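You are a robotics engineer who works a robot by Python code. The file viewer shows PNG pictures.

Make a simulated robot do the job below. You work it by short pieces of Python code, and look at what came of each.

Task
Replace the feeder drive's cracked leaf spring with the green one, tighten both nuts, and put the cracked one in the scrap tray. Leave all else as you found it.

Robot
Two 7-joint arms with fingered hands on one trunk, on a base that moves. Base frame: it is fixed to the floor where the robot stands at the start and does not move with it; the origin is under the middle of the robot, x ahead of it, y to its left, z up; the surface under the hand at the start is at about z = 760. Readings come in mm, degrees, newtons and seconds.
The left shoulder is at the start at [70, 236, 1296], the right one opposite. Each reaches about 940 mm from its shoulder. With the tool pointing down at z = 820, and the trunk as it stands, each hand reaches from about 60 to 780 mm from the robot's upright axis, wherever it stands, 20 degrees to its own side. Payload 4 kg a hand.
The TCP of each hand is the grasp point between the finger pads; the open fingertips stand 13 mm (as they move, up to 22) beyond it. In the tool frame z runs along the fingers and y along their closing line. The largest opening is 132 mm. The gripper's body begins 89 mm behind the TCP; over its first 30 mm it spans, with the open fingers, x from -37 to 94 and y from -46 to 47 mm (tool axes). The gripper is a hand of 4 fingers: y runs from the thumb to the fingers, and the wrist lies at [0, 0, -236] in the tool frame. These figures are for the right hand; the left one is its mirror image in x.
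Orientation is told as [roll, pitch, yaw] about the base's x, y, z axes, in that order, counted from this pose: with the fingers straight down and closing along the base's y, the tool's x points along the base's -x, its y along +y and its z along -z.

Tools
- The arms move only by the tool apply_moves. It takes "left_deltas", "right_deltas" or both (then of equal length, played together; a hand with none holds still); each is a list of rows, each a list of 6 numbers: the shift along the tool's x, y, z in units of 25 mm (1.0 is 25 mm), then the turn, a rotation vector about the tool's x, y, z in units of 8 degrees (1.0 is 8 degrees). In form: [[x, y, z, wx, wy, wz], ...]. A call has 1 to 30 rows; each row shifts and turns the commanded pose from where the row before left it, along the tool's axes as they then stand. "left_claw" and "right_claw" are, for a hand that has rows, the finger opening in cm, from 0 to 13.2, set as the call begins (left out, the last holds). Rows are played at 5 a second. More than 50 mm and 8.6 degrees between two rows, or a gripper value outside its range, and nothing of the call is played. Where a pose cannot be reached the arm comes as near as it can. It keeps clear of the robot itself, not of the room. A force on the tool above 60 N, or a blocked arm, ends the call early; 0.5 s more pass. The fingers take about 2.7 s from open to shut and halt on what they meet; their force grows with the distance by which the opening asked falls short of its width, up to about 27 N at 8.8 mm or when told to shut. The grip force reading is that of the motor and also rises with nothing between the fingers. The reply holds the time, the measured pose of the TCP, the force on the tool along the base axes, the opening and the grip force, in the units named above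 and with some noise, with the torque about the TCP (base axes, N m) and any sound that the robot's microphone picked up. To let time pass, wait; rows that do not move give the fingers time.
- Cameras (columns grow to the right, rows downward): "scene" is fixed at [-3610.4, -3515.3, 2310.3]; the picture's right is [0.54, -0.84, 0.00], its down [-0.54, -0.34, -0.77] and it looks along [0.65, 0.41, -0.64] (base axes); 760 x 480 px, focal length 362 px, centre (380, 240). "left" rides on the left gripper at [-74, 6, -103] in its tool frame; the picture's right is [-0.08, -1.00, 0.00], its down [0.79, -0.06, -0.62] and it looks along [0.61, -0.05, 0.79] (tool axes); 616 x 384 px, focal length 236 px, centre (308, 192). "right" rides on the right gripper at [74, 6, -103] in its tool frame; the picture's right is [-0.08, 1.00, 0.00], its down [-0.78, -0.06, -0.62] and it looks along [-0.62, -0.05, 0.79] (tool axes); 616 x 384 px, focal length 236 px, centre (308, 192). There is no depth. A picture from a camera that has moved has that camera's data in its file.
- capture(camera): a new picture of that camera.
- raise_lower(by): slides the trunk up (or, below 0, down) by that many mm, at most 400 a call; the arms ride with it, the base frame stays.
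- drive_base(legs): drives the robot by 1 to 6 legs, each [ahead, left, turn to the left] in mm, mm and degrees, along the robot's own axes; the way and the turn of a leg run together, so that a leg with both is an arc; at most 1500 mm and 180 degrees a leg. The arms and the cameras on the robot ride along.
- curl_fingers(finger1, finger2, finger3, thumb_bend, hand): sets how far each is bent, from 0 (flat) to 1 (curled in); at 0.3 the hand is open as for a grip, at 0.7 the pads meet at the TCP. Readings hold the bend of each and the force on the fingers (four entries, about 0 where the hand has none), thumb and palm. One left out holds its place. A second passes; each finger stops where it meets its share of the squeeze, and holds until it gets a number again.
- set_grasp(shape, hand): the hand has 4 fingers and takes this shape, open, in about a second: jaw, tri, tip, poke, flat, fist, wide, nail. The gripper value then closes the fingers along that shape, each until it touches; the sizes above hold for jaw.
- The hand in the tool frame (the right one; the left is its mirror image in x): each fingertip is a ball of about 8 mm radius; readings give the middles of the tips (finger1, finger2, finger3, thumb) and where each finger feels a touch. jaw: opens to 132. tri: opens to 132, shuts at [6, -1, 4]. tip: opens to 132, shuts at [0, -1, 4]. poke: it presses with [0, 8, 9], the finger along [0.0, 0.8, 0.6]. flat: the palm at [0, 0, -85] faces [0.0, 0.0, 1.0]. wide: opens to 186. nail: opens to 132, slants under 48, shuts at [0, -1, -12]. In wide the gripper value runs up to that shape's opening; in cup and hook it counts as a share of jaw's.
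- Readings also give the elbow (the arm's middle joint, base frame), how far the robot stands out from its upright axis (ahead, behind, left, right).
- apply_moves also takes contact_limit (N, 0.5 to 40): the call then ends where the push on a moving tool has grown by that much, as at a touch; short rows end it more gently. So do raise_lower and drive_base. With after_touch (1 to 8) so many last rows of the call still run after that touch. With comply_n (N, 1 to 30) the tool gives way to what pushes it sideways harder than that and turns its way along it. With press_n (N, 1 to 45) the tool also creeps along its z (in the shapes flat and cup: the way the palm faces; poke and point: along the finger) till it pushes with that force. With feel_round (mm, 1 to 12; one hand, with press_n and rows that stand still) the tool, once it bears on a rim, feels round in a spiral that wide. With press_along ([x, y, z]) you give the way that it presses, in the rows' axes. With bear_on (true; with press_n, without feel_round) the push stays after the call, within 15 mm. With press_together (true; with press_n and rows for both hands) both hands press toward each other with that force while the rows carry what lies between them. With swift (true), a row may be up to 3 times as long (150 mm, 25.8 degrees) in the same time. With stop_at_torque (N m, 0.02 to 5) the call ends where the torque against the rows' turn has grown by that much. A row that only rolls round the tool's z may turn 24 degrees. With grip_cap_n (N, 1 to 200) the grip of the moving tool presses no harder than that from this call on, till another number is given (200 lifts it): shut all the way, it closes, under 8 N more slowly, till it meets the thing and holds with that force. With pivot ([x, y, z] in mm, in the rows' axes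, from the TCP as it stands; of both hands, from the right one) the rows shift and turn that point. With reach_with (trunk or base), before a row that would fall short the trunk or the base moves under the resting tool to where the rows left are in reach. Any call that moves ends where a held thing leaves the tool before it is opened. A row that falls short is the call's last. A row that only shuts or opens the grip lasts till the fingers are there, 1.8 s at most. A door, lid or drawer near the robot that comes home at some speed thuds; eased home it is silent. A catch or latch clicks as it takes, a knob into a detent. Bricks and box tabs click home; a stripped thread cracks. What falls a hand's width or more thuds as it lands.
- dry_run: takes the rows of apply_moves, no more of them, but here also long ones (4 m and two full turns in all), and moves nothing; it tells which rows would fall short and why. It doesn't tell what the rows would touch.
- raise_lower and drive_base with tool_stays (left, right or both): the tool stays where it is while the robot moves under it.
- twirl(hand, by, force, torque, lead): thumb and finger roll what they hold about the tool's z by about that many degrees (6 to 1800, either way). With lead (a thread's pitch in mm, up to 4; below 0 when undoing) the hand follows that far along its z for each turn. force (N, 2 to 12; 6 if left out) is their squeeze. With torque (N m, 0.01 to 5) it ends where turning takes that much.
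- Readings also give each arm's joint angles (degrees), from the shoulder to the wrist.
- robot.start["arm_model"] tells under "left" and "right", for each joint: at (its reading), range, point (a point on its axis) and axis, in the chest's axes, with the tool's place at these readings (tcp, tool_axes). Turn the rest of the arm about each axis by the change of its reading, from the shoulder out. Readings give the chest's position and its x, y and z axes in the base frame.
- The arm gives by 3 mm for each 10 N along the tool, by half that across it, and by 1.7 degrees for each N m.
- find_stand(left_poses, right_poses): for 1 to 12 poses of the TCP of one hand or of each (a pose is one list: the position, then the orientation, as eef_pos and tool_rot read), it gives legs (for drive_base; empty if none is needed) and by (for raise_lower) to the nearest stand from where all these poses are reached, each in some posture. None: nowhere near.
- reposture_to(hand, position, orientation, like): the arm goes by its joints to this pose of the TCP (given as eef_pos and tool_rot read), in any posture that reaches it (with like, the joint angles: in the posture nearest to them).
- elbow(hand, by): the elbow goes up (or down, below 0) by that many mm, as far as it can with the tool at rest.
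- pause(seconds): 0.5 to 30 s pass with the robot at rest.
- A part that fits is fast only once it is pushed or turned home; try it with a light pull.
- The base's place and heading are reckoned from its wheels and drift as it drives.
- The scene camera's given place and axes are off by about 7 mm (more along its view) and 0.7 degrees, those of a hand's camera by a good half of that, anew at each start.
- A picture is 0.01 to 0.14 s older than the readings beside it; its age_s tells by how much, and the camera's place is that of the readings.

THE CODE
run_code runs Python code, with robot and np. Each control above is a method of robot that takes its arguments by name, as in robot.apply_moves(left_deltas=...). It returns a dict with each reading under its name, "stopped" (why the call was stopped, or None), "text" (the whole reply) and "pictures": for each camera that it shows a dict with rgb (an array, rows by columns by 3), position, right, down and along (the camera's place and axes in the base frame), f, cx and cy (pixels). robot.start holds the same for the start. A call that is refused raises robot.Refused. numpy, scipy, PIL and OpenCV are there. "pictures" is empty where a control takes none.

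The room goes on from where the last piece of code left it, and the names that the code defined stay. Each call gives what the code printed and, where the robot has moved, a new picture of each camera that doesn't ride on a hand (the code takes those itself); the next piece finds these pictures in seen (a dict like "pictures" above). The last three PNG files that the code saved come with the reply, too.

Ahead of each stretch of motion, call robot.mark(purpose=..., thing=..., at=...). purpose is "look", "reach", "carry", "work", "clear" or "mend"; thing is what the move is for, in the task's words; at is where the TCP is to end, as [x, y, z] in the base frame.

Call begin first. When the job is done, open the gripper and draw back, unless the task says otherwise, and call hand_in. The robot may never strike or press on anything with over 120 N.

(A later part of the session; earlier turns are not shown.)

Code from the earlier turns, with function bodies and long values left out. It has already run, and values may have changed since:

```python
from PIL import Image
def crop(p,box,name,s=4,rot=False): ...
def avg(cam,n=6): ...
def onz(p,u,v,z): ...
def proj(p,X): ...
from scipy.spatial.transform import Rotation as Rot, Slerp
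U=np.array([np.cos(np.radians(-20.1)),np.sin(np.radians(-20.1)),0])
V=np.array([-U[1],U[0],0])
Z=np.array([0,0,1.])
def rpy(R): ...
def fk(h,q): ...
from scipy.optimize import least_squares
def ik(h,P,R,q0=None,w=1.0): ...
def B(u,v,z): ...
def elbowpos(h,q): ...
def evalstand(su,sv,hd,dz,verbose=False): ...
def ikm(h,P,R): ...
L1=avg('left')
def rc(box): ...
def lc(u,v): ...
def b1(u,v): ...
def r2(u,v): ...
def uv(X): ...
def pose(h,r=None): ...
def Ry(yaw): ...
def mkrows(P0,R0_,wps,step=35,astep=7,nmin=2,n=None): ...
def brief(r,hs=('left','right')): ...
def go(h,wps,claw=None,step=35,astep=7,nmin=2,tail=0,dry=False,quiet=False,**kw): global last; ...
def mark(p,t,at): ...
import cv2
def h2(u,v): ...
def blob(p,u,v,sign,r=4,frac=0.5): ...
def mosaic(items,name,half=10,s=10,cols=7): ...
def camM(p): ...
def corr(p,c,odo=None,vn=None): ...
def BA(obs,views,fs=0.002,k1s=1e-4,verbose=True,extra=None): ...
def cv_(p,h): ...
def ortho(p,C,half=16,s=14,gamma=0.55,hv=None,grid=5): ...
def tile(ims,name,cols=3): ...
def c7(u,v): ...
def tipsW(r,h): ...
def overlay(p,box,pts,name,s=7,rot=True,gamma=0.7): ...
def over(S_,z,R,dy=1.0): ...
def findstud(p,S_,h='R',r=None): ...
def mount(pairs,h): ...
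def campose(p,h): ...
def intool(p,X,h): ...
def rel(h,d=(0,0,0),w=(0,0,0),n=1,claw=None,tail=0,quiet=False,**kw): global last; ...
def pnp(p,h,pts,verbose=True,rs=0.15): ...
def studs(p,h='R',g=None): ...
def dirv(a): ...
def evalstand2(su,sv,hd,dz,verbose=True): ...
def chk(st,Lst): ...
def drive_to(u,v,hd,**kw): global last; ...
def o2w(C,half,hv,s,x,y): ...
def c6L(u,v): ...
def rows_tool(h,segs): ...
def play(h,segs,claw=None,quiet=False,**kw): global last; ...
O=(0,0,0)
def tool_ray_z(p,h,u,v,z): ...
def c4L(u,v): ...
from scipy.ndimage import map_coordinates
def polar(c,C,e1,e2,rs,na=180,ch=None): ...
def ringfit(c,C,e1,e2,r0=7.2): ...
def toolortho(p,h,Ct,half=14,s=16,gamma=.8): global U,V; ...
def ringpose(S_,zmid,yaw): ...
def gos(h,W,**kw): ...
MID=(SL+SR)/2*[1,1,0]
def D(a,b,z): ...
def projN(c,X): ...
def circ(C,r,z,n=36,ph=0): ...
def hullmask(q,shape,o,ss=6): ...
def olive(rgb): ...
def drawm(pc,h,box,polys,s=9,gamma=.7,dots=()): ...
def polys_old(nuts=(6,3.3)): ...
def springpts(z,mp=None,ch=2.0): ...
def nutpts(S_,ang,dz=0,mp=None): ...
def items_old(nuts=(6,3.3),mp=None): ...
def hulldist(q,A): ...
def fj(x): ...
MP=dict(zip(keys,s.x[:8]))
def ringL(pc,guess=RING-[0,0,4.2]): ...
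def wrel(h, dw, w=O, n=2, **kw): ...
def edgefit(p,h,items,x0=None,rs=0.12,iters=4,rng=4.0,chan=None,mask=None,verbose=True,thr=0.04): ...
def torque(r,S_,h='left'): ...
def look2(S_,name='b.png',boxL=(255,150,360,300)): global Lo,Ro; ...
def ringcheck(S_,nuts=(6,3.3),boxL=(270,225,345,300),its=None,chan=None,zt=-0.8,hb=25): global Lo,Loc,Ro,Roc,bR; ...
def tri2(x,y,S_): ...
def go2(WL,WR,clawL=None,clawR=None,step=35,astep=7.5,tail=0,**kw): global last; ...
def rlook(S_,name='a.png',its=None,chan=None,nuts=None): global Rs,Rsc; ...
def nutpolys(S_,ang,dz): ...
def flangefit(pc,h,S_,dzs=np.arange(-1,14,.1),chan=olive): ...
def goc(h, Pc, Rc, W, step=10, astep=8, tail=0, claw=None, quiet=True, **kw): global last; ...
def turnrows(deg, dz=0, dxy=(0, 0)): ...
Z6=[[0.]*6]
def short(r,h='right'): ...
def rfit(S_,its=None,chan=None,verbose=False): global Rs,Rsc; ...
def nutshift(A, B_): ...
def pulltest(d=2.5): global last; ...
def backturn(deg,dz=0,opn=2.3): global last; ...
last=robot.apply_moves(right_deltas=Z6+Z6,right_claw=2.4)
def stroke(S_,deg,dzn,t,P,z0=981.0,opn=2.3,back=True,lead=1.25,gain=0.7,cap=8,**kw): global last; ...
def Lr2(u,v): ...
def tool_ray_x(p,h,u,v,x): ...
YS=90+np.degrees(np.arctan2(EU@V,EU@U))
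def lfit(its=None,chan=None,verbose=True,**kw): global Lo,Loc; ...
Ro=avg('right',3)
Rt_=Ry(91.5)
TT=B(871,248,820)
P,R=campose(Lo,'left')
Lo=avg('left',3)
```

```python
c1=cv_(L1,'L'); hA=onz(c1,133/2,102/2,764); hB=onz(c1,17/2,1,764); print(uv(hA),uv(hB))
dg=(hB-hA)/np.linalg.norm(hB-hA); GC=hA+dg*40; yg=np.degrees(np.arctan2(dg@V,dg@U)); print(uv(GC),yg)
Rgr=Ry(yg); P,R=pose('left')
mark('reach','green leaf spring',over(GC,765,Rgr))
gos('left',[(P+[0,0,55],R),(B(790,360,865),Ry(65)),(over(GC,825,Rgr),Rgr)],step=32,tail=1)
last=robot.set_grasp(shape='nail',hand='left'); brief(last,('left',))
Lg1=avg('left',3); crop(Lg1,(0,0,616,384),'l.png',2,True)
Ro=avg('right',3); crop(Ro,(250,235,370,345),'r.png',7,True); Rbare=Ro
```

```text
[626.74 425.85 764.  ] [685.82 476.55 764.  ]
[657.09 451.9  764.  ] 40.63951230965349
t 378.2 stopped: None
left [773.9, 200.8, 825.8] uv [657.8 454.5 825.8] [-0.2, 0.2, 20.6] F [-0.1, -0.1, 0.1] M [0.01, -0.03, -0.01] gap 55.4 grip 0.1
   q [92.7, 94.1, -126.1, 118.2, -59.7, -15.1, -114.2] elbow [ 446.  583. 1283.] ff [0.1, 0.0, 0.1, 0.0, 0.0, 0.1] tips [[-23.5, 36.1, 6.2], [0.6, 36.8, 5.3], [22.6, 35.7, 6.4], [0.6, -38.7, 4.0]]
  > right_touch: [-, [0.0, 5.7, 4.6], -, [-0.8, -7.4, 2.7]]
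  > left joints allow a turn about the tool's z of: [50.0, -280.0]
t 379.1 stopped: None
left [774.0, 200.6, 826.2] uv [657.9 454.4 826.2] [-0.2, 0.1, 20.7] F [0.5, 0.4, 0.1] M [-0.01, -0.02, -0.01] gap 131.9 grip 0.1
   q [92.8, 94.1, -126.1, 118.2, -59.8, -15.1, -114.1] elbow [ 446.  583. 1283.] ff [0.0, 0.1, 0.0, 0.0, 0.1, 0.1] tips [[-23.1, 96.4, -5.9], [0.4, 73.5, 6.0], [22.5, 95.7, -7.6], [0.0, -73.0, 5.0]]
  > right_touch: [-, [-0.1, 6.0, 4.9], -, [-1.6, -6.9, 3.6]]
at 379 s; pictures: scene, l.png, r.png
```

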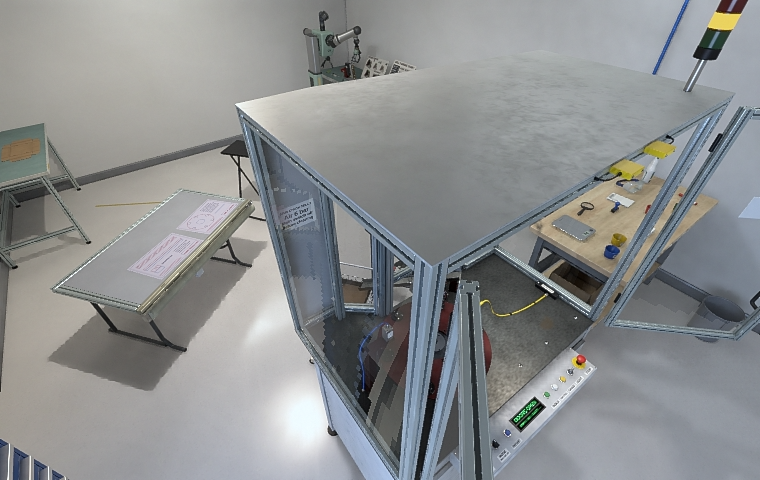

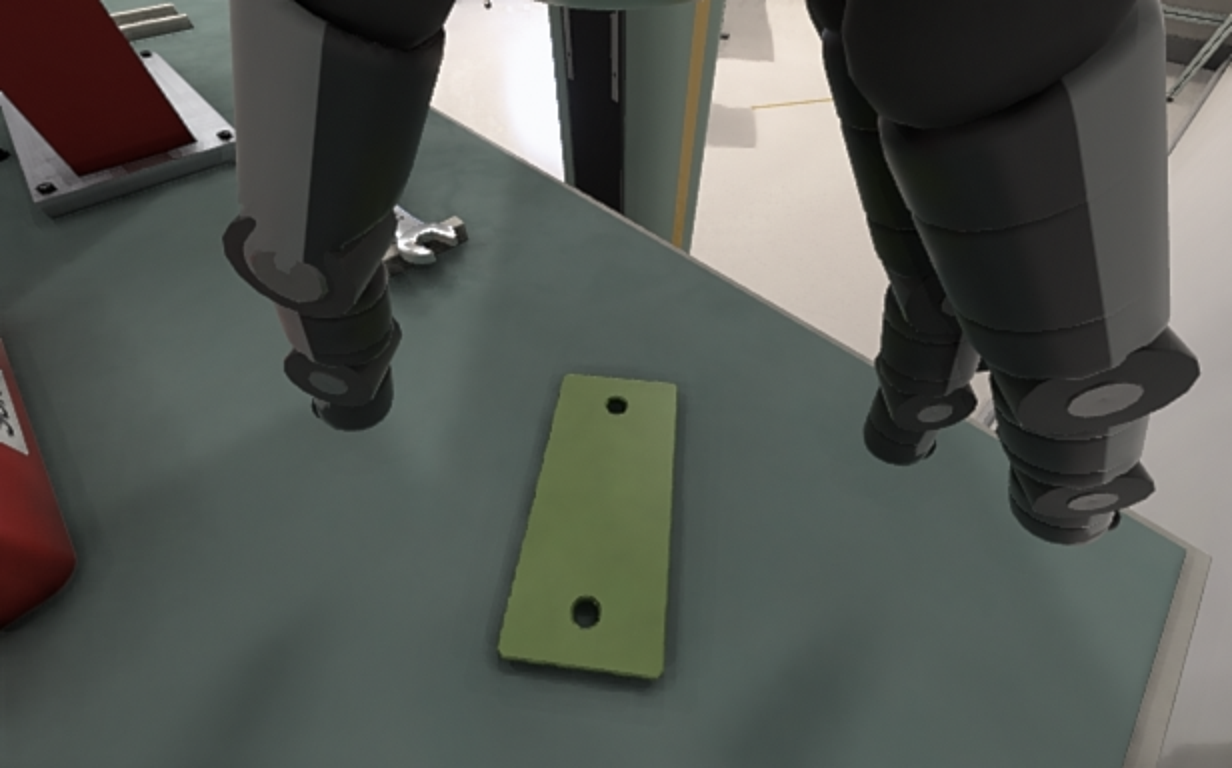

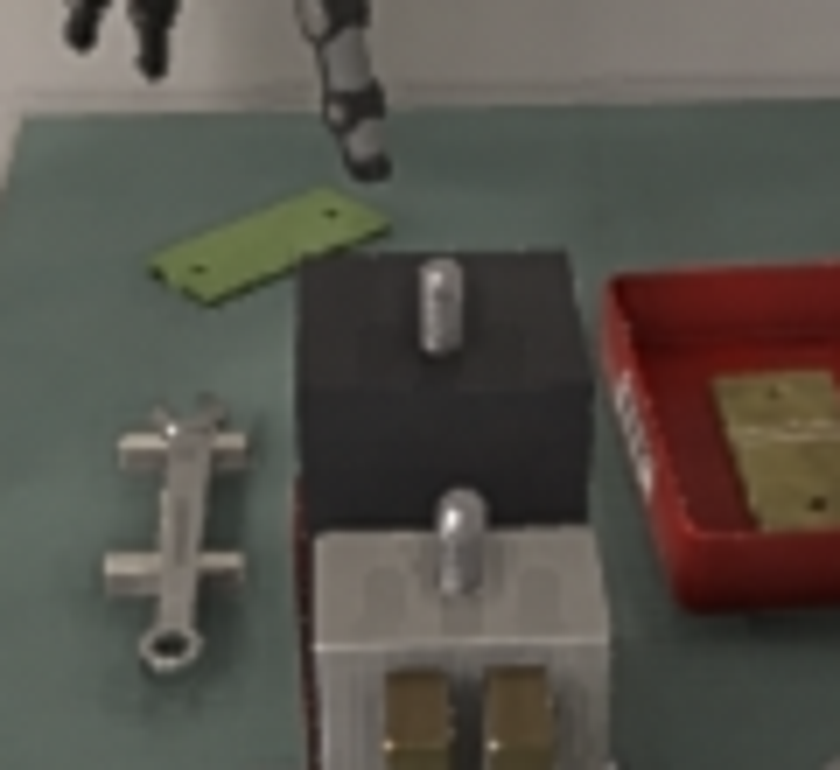

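```python
cg1=cv_(Lg1,'L')
qa=blob(Lg1,*r2(617,405),-1,r=7); qb=blob(Lg1,*r2(586,612),-1,r=10)
for z in (763,764,766):
    hA=onz(cg1,*qa,z); hB=onz(cg1,*qb,z); cs=[onz(cg1,*r2(*q),z) for q in [(564,374),(678,382),(663,678),(497,657)]]
    print(z,np.linalg.norm(hA-hB),[round(np.linalg.norm(cs[i]-cs[(i+1)%4]),1) for i in range(4)],uv(np.mean(cs,0)),uv((hA+hB)/2))
hA=onz(cg1,*qa,764); hB=onz(cg1,*qb,764); cs=[onz(cg1,*r2(*q),765) for q in [(564,374),(678,382),(663,678),(497,657)]]
GC=np.mean(cs,0); dg=(hB-hA)/np.linalg.norm(hB-hA); yg=np.degrees(np.arctan2(dg@V,dg@U)); Rgr=Ry(yg); print(yg)
P,R=campose(Lg1,'left')
goc('left',P,R,[(over(GC,790,Rgr),Rgr)],step=8,claw=5.8,tail=4,quiet=False)
Lg2=avg('left',3); crop(Lg2,(150,20,470,290),'l.png',4,True); rg2=last
```

```text
763 81.21149118646385 [np.float64(50.7), np.float64(112.0), np.float64(50.0), np.float64(111.3)] [659.44 446.47 763.  ] [659.46 446.4  763.  ]
764 80.71207334505446 [np.float64(50.4), np.float64(111.3), np.float64(49.7), np.float64(110.7)] [659.74 446.83 764.  ] [659.76 446.76 764.  ]
766 79.71323766223581 [np.float64(49.8), np.float64(110.0), np.float64(49.1), np.float64(109.3)] [660.35 447.55 766.  ] [660.37 447.49 766.  ]
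38.715030129809584
t 381.8 stopped: None
left [770.5, 194.0, 790.1] uv [656.9 447.  790.1] [0.1, 0.1, 18.6] F [-0.3, -0.5, 0.1] M [-0.02, -0.02, -0.03] gap 57.4 grip 0.0
   q [88.1, 88.7, -129.4, 115.1, -51.5, -16.4, -115.5] elbow [ 476.  578. 1280.] ff [0.0, 0.0, 0.0, 0.0, 0.0, 0.0] tips [[-23.8, 103.3, -12.0], [0.4, 37.1, -4.2], [22.9, 100.1, -10.3], [0.1, -38.2, -5.1]]
  > left_mean force: [0.22, 0.08, 0.01]
  > right_mean force: [-0.01, -0.11, -0.28]
  > right_touch: [-, [0.0, 5.4, 5.5], -, [-0.8, -6.7, 2.9]]
  > left joints allow a turn about the tool's z of: [50.0, -280.0]
at 382 s; pictures: scene, l.png
```

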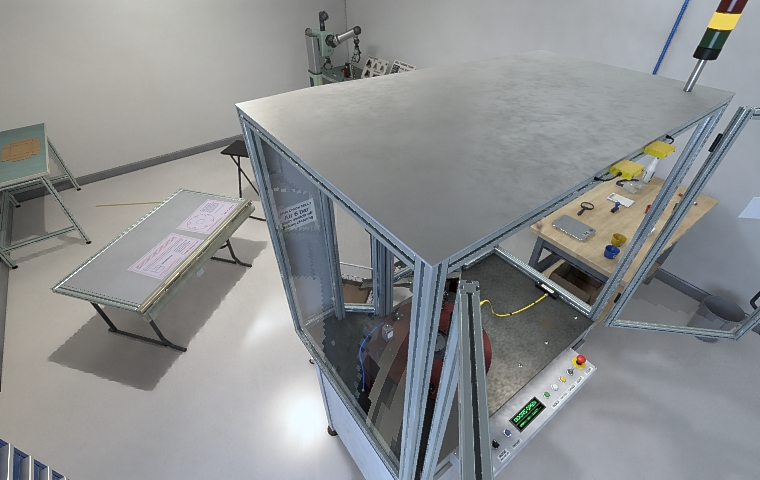

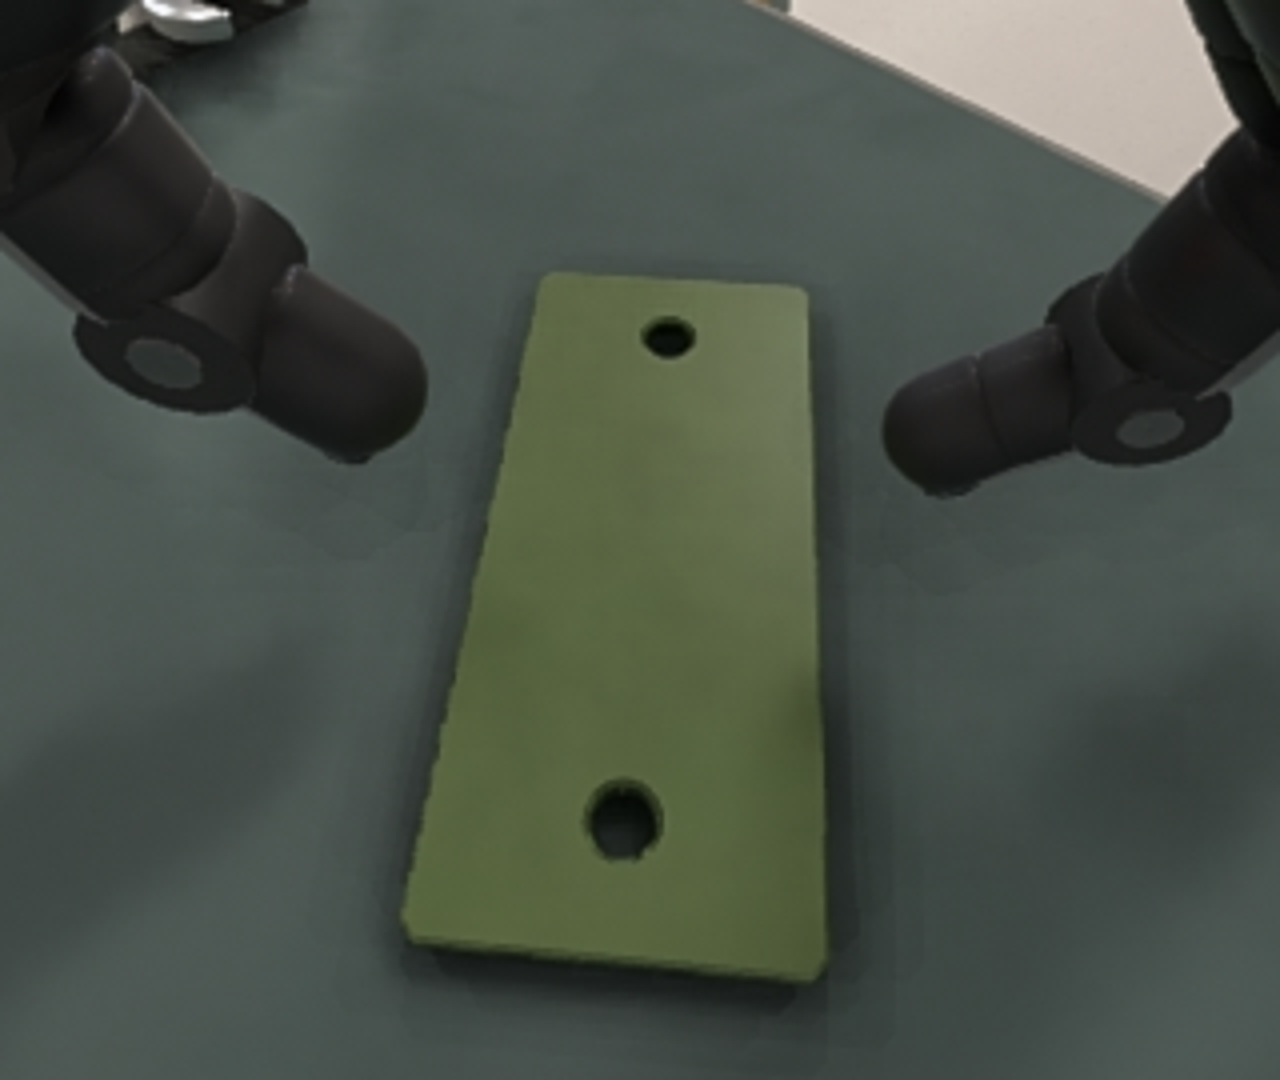

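```python
def c4g(u,v): return (470-u/4,290-v/4)
def green(rgb):
    rgb=cv2.GaussianBlur(rgb,(0,0),0.5); return (rgb[...,1]-rgb[...,2])/60.
def platepts(x,th=4.2,ch=2.0):
    # x: centre of the top face (3), rotation vector (3, degrees), in the tool frame; long side along x
    o=[]
    for sa,sb in ((1,1),(1,-1),(-1,-1),(-1,1)):
        for a,b in ((sa*MP['hl'],sb*(MP['hw']-ch)),(sa*(MP['hl']-ch),sb*MP['hw'])): o+=[[a,b,0],[a,b,th]]
    return np.array(x[:3])+Rot.from_rotvec(np.radians(x[3:])).apply(np.array(o))
def toolcam(p,h):
    c=dict(cv_(p,h[0].upper())); P,R=campose(p,h); c['position']=R.T@(c['position']-P)
    for k in ('right','down','along'): c[k]=R.T@c[k]
    return c
def platefit(p,x0,chan=green,rs=3.,rng=5.,holes=True):
    c=toolcam(p,'left'); g=chan(p['rgb'].astype(float)); x=np.array(x0,float)
    for it in range(5):
        pts=platepts(x); q=projN(c,pts); hi=cv2.convexHull(q.astype(np.float32),returnPoints=False)[:,0]; cen=q[hi].mean(0); S=[]
        for i,j in zip(hi,np.roll(hi,-1)):
            L_=np.linalg.norm(q[j]-q[i]); 
            if L_<8: continue
            t_=(q[j]-q[i])/L_; nr=np.array([t_[1],-t_[0]]); nr*=np.sign(nr@(q[i]-cen))
            for t in (np.arange(int(L_/1.5))+.5)/int(L_/1.5):
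                a=proj(c,pts[i]*(1-t)+pts[j]*t); s=np.arange(-rng,rng+.01,.25); pr=map_coordinates(g,[a[1]+s*nr[1]-.5,a[0]+s*nr[0]-.5],order=1); gr=-np.gradient(pr)*4; m=gr.argmax()
                if gr[m]<0.06 or m<2 or m>len(s)-3: continue
                w=np.clip(gr-0.5*gr[m],0,None)*(np.abs(s-s[m])<1.6); S.append((i,j,t,a+nr*(w*s).sum()/w.sum(),nr))
        I,J,T_=[np.array([s[k] for s in S]) for k in range(3)]; A=np.array([s[3] for s in S]); N=np.array([s[4] for s in S])
        def f(y):
            pp=platepts(y); r=((projN(c,pp[I]*(1-T_[:,None])+pp[J]*T_[:,None])-A)*N).sum(1)/.5
            return np.r_[np.sign(r)*np.sqrt(np.log1p(r*r)),y[3:5]/rs*3]
        s=least_squares(f,x); x=s.x; rng=max(2.,rng*.7)
    print('plate in tool',x,'n',len(S),'res',round(np.median(np.abs(s.fun))*.5,2)); return x
xg=platefit(Lg2,[0,-1,25,0,0,0],rs=0.3,rng=8)
print('thumb edge',tool_ray_z(Lg2,'left',*c4g(428,388),-5),'finger edge',tool_ray_z(Lg2,'left',*c4g(883,432),-4.3))
```

```text
plate in tool [-1.6  -0.84 23.31  0.04 -0.32  0.03] n 322 res 0.15
thumb edge [  1.85 -30.09  -5.  ] finger edge [ 0.06 28.48 -4.3 ]
at 382 s; pictures: none, as the robot has not moved
```

```python
play('left',[((-2.3,0,12),O,3),((0,0,12),O,4)],claw=5.15,contact_limit=3)
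play('left',[(O,O,10)],press_n=4)
Lg3=avg('left',3); crop(Lg3,(150,20,470,290),'l.png',4,True)
```

```text
t 383.7 stopped: None
left [773.9, 195.4, 766.6] uv [659.6 449.5 766.6] [0.1, 0.1, 18.7] F [0.2, 0.2, -1.2] M [-0.02, 0.01, -0.02] gap 51.6 grip 0.1
   q [83.4, 85.7, -128.8, 111.9, -46.9, -16.0, -116.2] elbow [ 493.  572. 1270.] ff [0.0, 0.1, 0.0, 0.0, 0.0, 0.1] tips [[-22.8, 98.6, -8.8], [-0.3, 32.9, -7.9], [22.8, 103.2, -13.0], [-0.2, -34.7, -10.1]]
  > right_touch: [-, [0.5, 6.3, 4.4], -, [-0.8, -6.5, 3.6]]
  > left joints allow a turn about the tool's z of: [50.0, -280.0]
t 385.8 stopped: None
left [774.2, 194.2, 760.3] uv [660.3 448.4 760.3] [0.1, 0.0, 18.7] F [0.4, -0.4, 3.5] M [0.03, -0.01, 0.02] gap 51.0 grip 0.1
   q [82.5, 84.9, -129.1, 111.2, -45.6, -16.0, -116.2] elbow [ 496.  574. 1271.] ff [0.0, 1.7, 0.1, 0.0, 1.1, 0.1] tips [[-22.8, 98.6, -8.8], [-0.5, 33.2, -8.7], [22.8, 103.2, -13.0], [-0.2, -34.7, -10.1]]
  > left_mean force: [0.29, 0.25, 1.64]
  > left_touch: [-, [0.2, 30.9, 0.0], -, [-0.2, -29.9, -0.1]]
  > right_mean force: [0.04, 0.11, -0.18]
  > right_touch: [-, [0.9, 5.6, 5.6], -, [-0.9, -7.6, 3.4]]
  > left joints allow a turn about the tool's z of: [50.0, -290.0]
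at 386 s; pictures: scene, l.png
```

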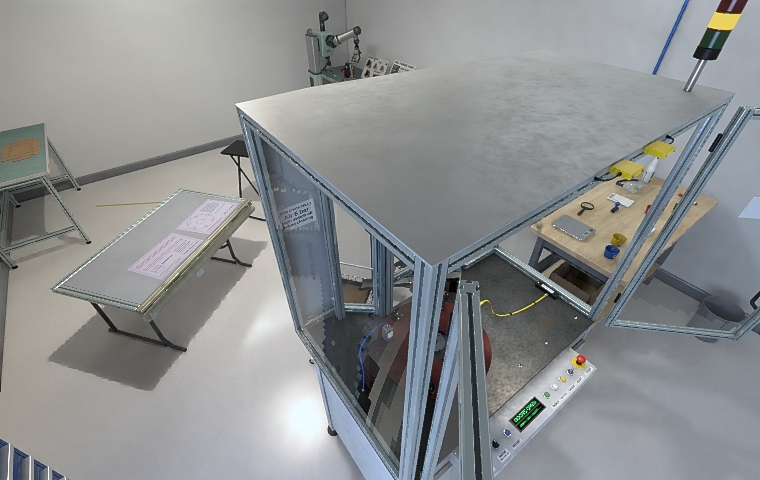

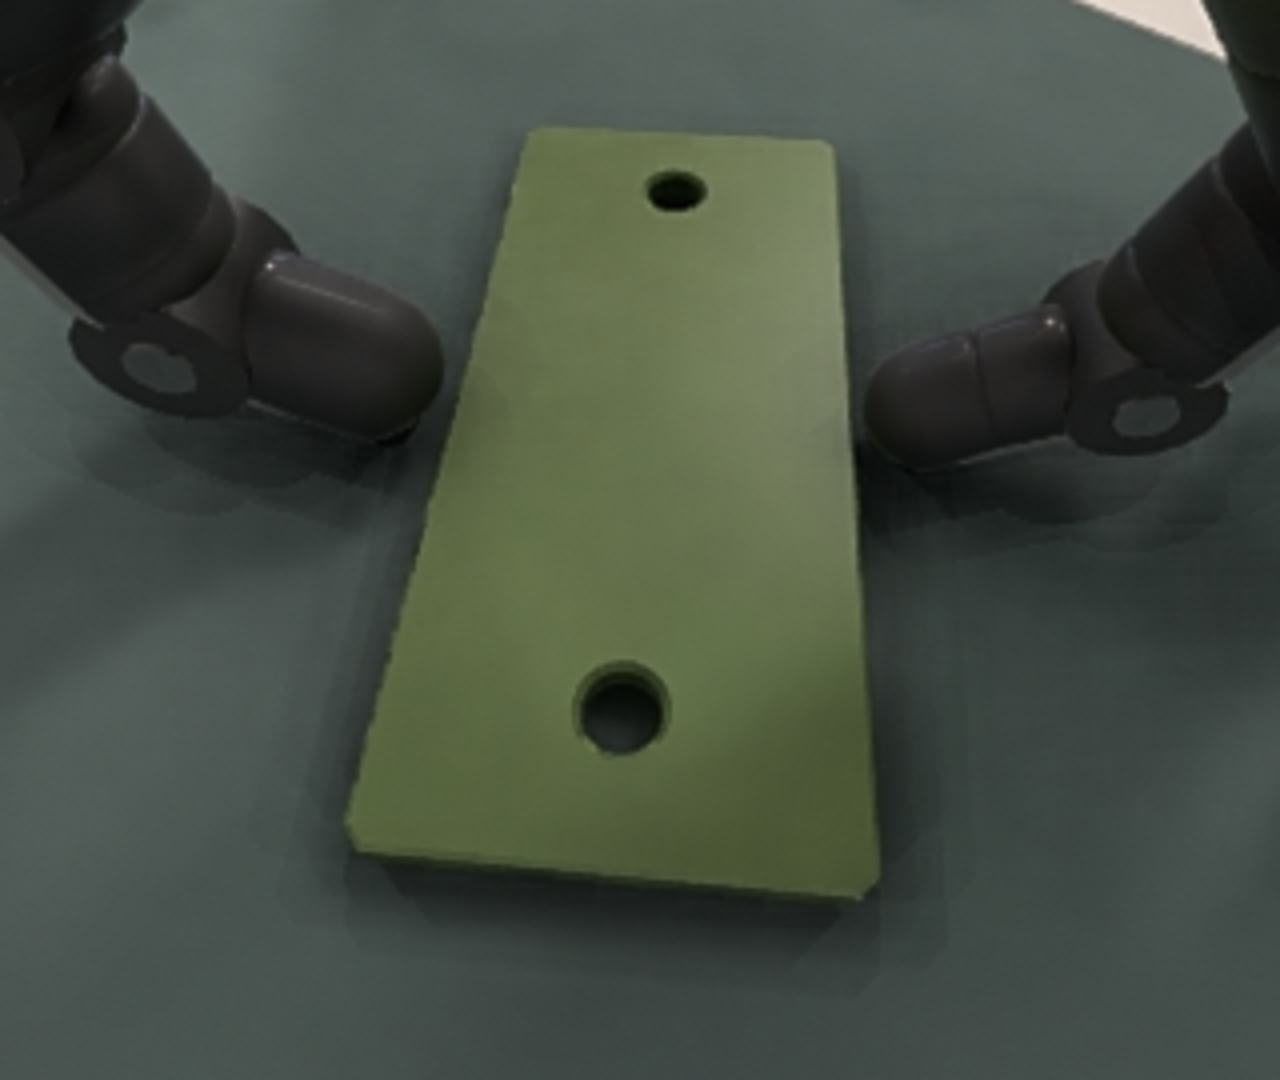

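```python
import inspect
L0=avg('left',3); R0=avg('right',3)
Image.fromarray(L0['rgb']).resize((1232,768),Image.BICUBIC).save('a.png')
Image.fromarray(R0['rgb']).resize((1232,768),Image.BICUBIC).save('b.png')
brief(last)
print(MP)
```

```text
t 385.8 stopped: None
left [774.2, 194.2, 760.3] uv [660.3 448.4 760.3] [0.1, 0.0, 18.7] F [0.4, -0.4, 3.5] M [0.03, -0.01, 0.02] gap 51.0 grip 0.1
   q [82.5, 84.9, -129.1, 111.2, -45.6, -16.0, -116.2] elbow [ 496.  574. 1271.] ff [0.0, 1.7, 0.1, 0.0, 1.1, 0.1] tips [[-22.8, 98.6, -8.8], [-0.5, 33.2, -8.7], [22.8, 103.2, -13.0], [-0.2, -34.7, -10.1]]
right [568.0, -486.5, 1029.9] uv [ 700.6 -261.7 1029.9] [-0.1, -0.3, 72.1] F [0.4, 0.0, 0.1] M [-0.01, 0.04, 0.0] gap 9.6 grip 8.1
   q [127.8, 48.9, -126.2, 133.4, -68.9, 13.1, -18.0] elbow [ 559. -498. 1434.] ff [0.1, 7.4, 0.1, 0.0, 7.3, 0.1] tips [[22.9, 78.1, 3.6], [0.3, 12.3, 4.7], [-22.6, 76.9, 4.6], [-0.4, -13.9, 3.2]]
  > left_mean force: [0.29, 0.25, 1.64]
  > left_touch: [-, [0.2, 30.9, 0.0], -, [-0.2, -29.9, -0.1]]
  > right_mean force: [0.04, 0.11, -0.18]
  > right_touch: [-, [0.9, 5.6, 5.6], -, [-0.9, -7.6, 3.4]]
  > left joints allow a turn about the tool's z of: [50.0, -290.0]
{'a': np.float64(-0.3452460715026816), 'b': np.float64(0.06554398184596089), 'rot': np.float64(-0.008923454479771237), 'th': np.float64(4.2546552164656735), 'fl': np.float64(2.6412416141148554), 'fr': np.float64(10.246205026291685), 'hw': np.float64(24.744110915463153), 'hl': np.float64(54.71583031167319)}
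at 386 s; pictures: a.png, b.png
```

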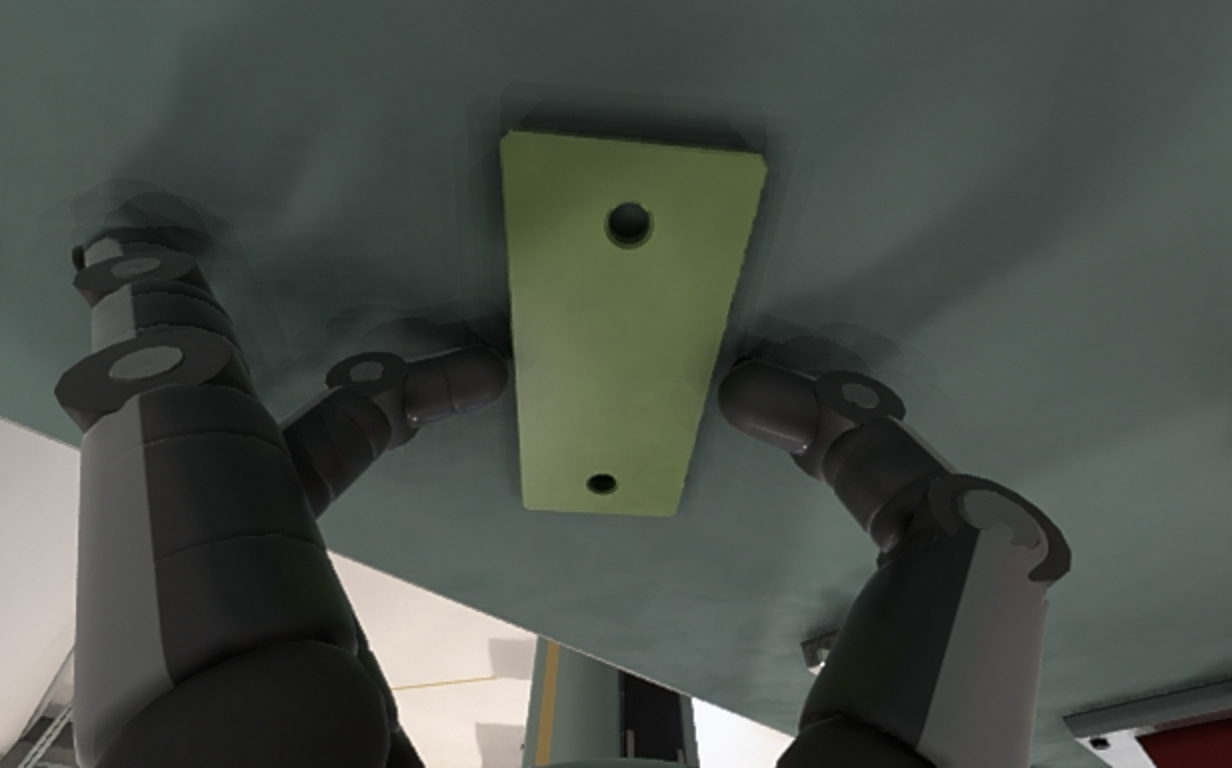

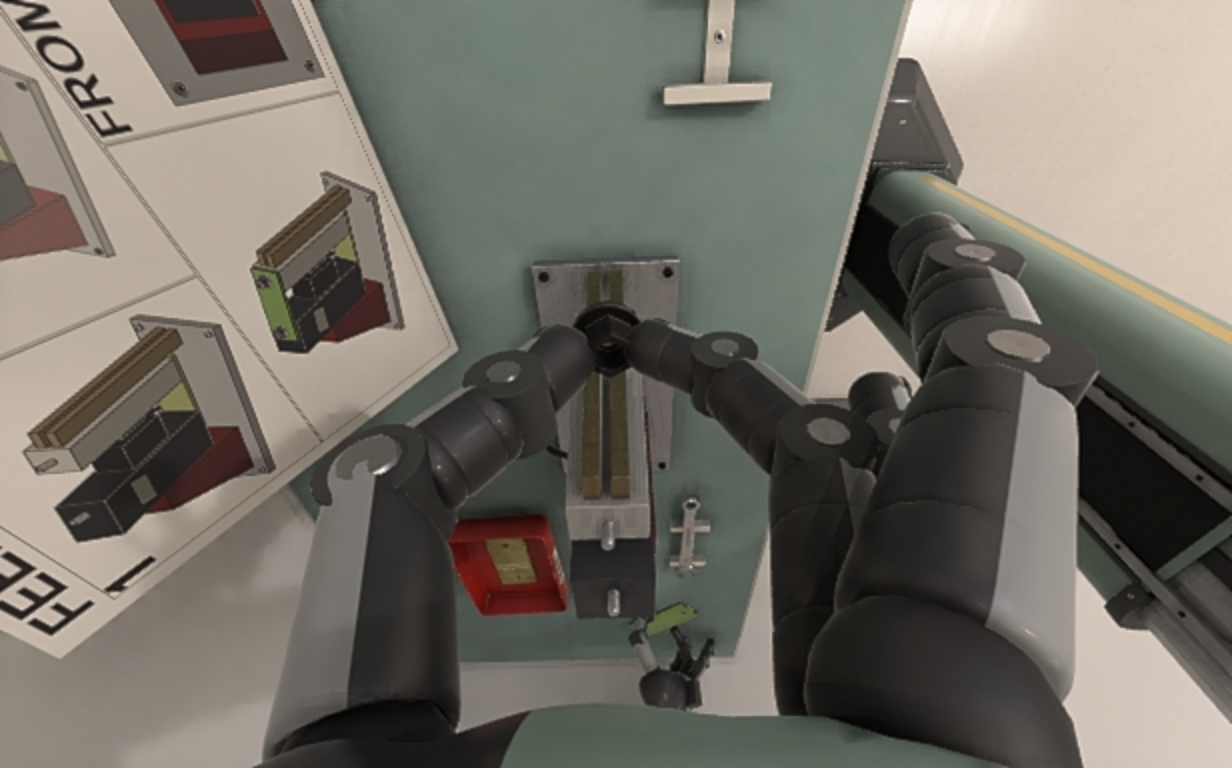

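```python
mark('reach','green leaf spring',pose('left')[0])
play('left',[(O,O,6)],claw=0,press_n=4,grip_cap_n=7)
L1=avg('left',3)
Image.fromarray(L1['rgb']).resize((1232,768),Image.BICUBIC).save('a.png')
xp0=platefit(L0,[0,0,-2,0,0,0]); xp1=platefit(L1,xp0)
```

```text
t 387.3 stopped: None
left [774.2, 195.0, 758.9] uv [660.  449.2 758.9] [0.6, 0.0, 18.7] F [-1.3, 2.3, 6.8] M [0.32, 0.08, 0.03] gap 45.3 grip 4.7
   q [82.4, 84.6, -129.1, 111.1, -45.9, -16.2, -115.9] elbow [ 498.  571. 1270.] ff [2.5, 3.1, 1.2, 0.1, 3.7, 0.1] tips [[-22.8, 94.8, -5.4], [0.0, 27.1, -11.1], [23.4, 95.0, -5.1], [-0.7, -32.6, -12.2]]
  > left_mean force: [-0.18, 0.82, 3.07]
  > left_touch: [[-22.4, 94.9, -0.5], [1.6, 23.6, -3.9], [23.9, 94.6, 0.2], [-0.1, -25.2, -6.7]]
  > right_mean force: [0.23, 0.09, -0.11]
  > right_touch: [-, [-0.1, 6.3, 5.4], -, [-0.4, -7.0, 2.9]]
  > left joints allow a turn about the tool's z of: [50.0, -290.0]
Traceback (most recent call last):
  File "code102", line 5, in <module>
    xp0=platefit(L0,[0,0,-2,0,0,0]); xp1=platefit(L1,xp0)
  File "code97", line 31, in platefit
    s=least_squares(f,x); x=s.x; rng=max(2.,rng*.7)
  File "code97", line 29, in f
    pp=platepts(y); r=((projN(c,pp[I]*(1-T_[:,None])+pp[J]*T_[:,None])-A)*N).sum(1)/.5
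                                ~~^^^
IndexError: arrays used as indices must be of integer (or boolean) type
at 387 s; pictures: scene, a.png
```

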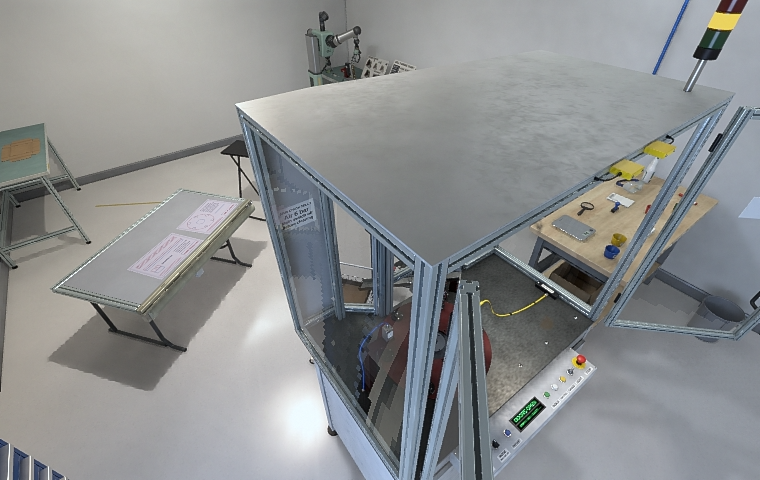

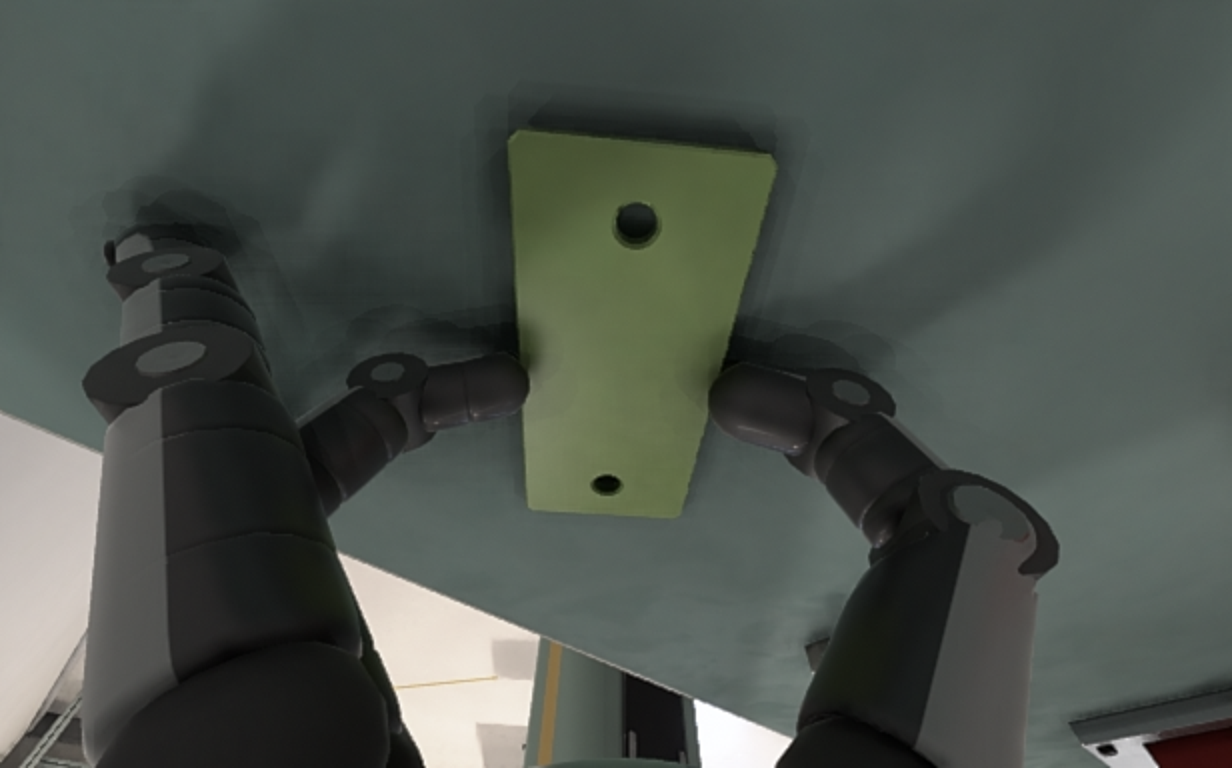

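```python
def zoom(p,box,s=8,g=.6):
    x0,y0,x1,y1=box
    return Image.fromarray((255*(p['rgb'][y0:y1,x0:x1]/255.)**g).astype(np.uint8)).resize(((x1-x0)*s,(y1-y0)*s),Image.BICUBIC)
tile([zoom(L0,(210,140,410,230),6),zoom(L1,(210,140,410,230),6)],'a.png',1)
for p in (L0,L1):
    print(tool_ray_z(p,'left',629/2,224/2,-4),tool_ray_z(p,'left',601/2,484/2,-4))
print(L1['rgb'][150,310],L1['rgb'][150,400])
print(green(L1['rgb'].astype(float))[150,[310,400]])
```

```text
[-37.82  -0.77  -4.  ] [44.43 -0.24 -4.  ]
[-37.82  -0.77  -4.  ] [44.43 -0.24 -4.  ]
[ 96 109  72] [58 66 63]
[0.61 0.05]
at 387 s; pictures: a.png
```

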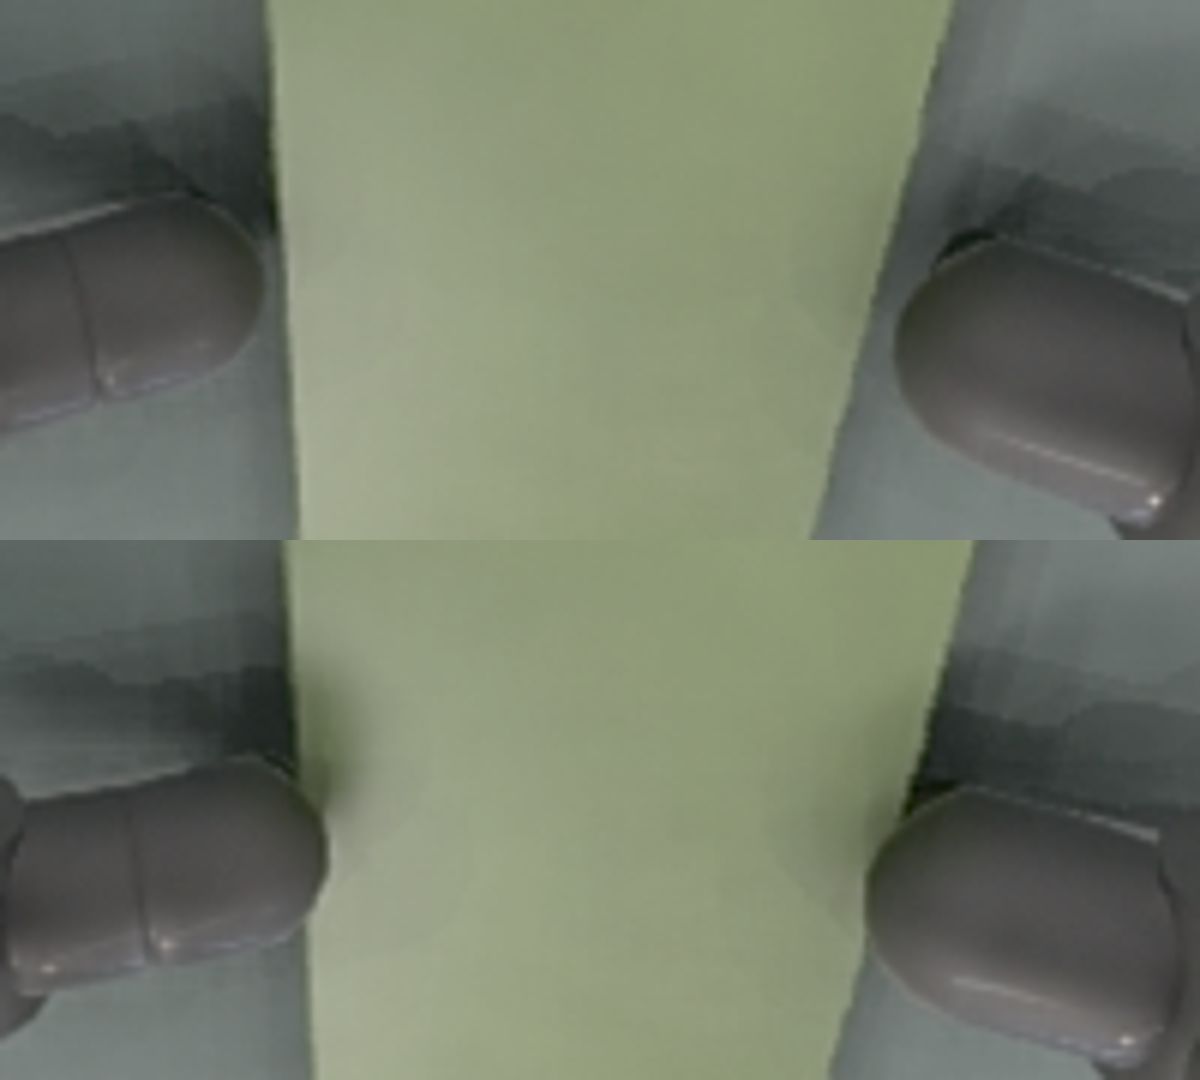

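```python
c=toolcam(L1,'left'); print(c['position'],c['right'],c['down'],c['along'])
print(projN(c,platepts([2,-1,-6,0,0,0])).round(1))
print(proj(c,np.array([0,0,0.])))
```

```text
[ -71.74    5.08 -101.1 ] [-0.08 -1.   -0.  ] [ 0.78 -0.06 -0.62] [ 0.62 -0.05  0.79]
[[265.3 255. ]
 [266.2 249.8]
 [262.1 253. ]
 [263.1 247.7]
 [334.9 258.4]
 [334.3 253.2]
 [338.4 256.7]
 [337.7 251.5]
 [380.   79.3]
 [377.3  76.7]
 [383.7  85.5]
 [381.   82.6]
 [257.   68.1]
 [258.8  65.8]
 [251.7  73.6]
 [253.8  71.1]]
[305.62 180.69]
at 387 s; pictures: none, as the robot has not moved
```

```python
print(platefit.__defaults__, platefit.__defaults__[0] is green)
for p in (L0,L1):
    try: xp1=platefit(p,[2,-1,-6,0,0,0],chan=green)
    except Exception as e: print('ERR',e)
g=green(L1['rgb'].astype(float)); print(g[150,250:270].round(2))
print(map_coordinates, Rot, least_squares)
```

```text
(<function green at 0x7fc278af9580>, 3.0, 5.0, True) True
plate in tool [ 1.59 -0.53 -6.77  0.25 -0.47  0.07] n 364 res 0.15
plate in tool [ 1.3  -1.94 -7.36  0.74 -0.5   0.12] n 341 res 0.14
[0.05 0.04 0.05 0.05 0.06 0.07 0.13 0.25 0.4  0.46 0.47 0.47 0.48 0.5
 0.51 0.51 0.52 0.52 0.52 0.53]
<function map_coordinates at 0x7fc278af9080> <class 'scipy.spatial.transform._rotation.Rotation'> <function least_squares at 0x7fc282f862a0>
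at 387 s; pictures: none, as the robot has not moved
```

```python
P,R=pose('left')
mark('carry','green leaf spring',P+[0,0,25])
last=robot.apply_moves(left_deltas=[[0,0,-4/25,0,0,0],[0,0,-6/25,0,0,0],[0,0,-7/25,0,0,0],[0,0,-8/25,0,0,0]]+Z6*2)
brief(last,('left',))
L2=avg('left',3)
Image.fromarray(L2['rgb']).resize((1232,768),Image.BICUBIC).save('a.png')
try: xp2=platefit(L2,xp1,chan=green,rs=10)
except Exception as e: print('ERR',e)
```

```text
t 388.8 stopped: None
left [775.9, 197.3, 779.8] uv [660.8 451.9 779.8] [0.1, 0.0, 18.7] F [-0.3, -0.5, -0.2] M [-0.02, 0.0, 0.01] gap 39.8 grip 6.7
   q [84.4, 87.9, -126.7, 113.4, -50.2, -15.8, -116.4] elbow [ 480.  575. 1275.] ff [0.1, 6.4, 0.1, 0.1, 6.3, 0.1] tips [[-23.4, 82.3, 2.6], [0.5, 28.2, -9.9], [23.3, 77.8, 3.7], [0.8, -31.7, -12.7]]
  > left_mean force: [-0.06, -0.08, -0.3]
  > left_touch: [-, [-0.1, 23.6, -3.3], -, [0.1, -25.6, -3.9]]
  > right_mean force: [0.2, -0.14, 0.07]
  > right_touch: [-, [0.2, 5.2, 5.6], -, [-1.8, -6.8, 3.1]]
  > left joints allow a turn about the tool's z of: [50.0, -280.0]
plate in tool [ 0.79 -1.49 -6.33  1.63 -1.27  0.01] n 339 res 0.12
at 389 s; pictures: scene, a.png
```

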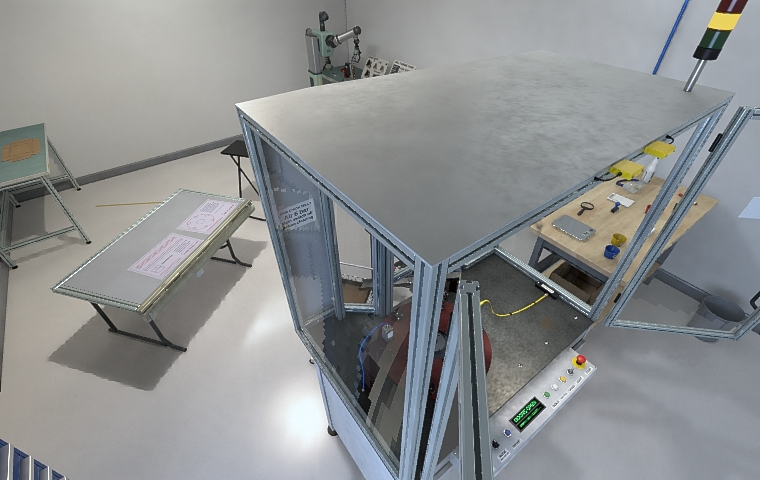

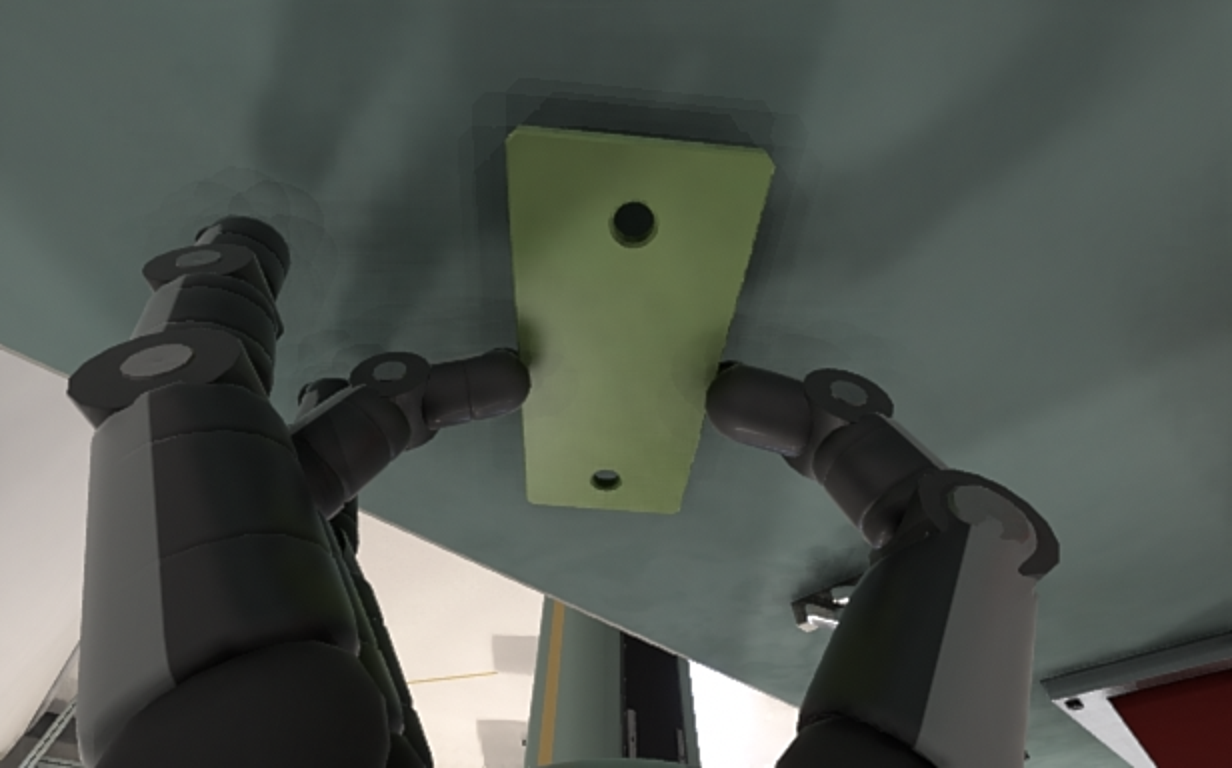

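```python
xp2=platefit(avg('left',3),xp2,chan=green,rs=10)
def platepose(xp,ztop,bias=(0.25,-0.47,0)):
    Rp=Rot.from_rotvec(np.radians(np.array(xp[3:])-bias)).as_matrix()
    R=Ry(YS)@Rp.T; c=np.array([MID[0],MID[1],ztop]); return c-R@np.array(xp[:3]),R
Pg,Rg=platepose(xp2,997)
print(uv(Pg),rpy(Rg),YS,uv(MID))
W=[(B(672,440,815),Ry(42)),(B(705,385,890),Ry(53)),(B(725,290,960),Ry(68)),(B(720,170,1003),Ry(82)),(B(714,40,1005),Rg),(Pg+[0,0,8]+V*20,Rg),(Pg,Rg)]
mark('carry','green leaf spring',Pg)
r=gos('left',W,step=27,tail=2)
if r is not None:
    L3=avg('left',4); R3=avg('right',4)
    xp3=platefit(L3,xp2,chan=green,rs=10)
    Image.fromarray(L3['rgb']).resize((1232,768),Image.BICUBIC).save('a.png')
    a=proj(cv_(R3,'R'),MID).astype(int)
    zoom(R3,(a[0]-50,a[1]-45,a[0]+50,a[1]+45),10).rotate(180).save('b.png')
```

```text
plate in tool [ 0.79 -1.5  -6.35  1.56 -1.27  0.02] n 338 res 0.11
[711.45 -52.25 990.67] [ 1.31  0.8  69.28] 89.3503590086143 [713.09 -52.97   0.  ]
NOT RUN 29 every row is in reach
left fingertips at the last pose, as now bent (base frame): [[579.0, -246.0, 992.0], [621.0, -287.0, 1003.0], [566.0, -291.0, 990.0], [678.0, -308.0, 1005.0]]
at 389 s; pictures: scene
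```

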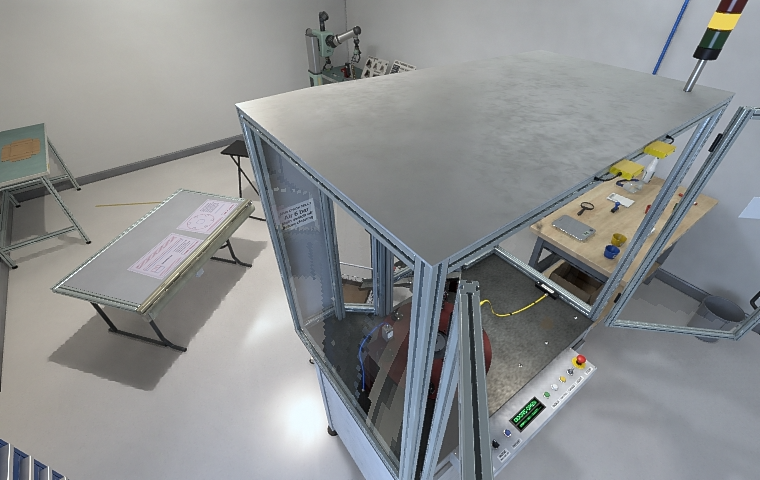

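```python
r=gos('left',W,step=27,tail=1)
if r is not None:
    L3=avg('left',4); R3=avg('right',4)
    xp3=platefit(L3,xp2,chan=green,rs=10)
    Image.fromarray(L3['rgb']).resize((1232,768),Image.BICUBIC).save('a.png')
    a=proj(cv_(R3,'R'),MID+Z*975).astype(int)
    zoom(R3,(a[0]-50,a[1]-45,a[0]+50,a[1]+45),10).rotate(180).save('b.png')
```

```text
t 395.7 stopped: None
left [650.0, -295.9, 992.7] uv [712.1 -54.5 992.7] [1.2, 0.9, 69.1] F [0.2, -0.1, -0.5] M [-0.02, 0.0, 0.03] gap 43.8 grip 7.0
   q [108.4, 7.2, -106.8, 113.9, -68.2, 11.6, 20.5] elbow [ 744.  218. 1399.] ff [0.1, 6.3, 0.0, 0.1, 6.2, 0.0] tips [[-22.7, 78.6, 4.5], [-0.6, 27.1, -11.4], [23.3, 77.8, 3.7], [-0.2, -31.8, -11.8]]
  > left_touch: [-, [-0.1, 23.0, -2.3], -, [0.6, -26.4, -3.1]]
  > right_touch: [-, [-0.5, 6.5, 4.6], -, [-1.5, -6.9, 3.6]]
  > left joints allow a turn about the tool's z of: [200.0, -150.0]
plate in tool [ 0.82 -2.65 -5.52  0.22 -0.84  0.03] n 330 res 0.15
at 396 s; pictures: scene, a.png, b.png
```

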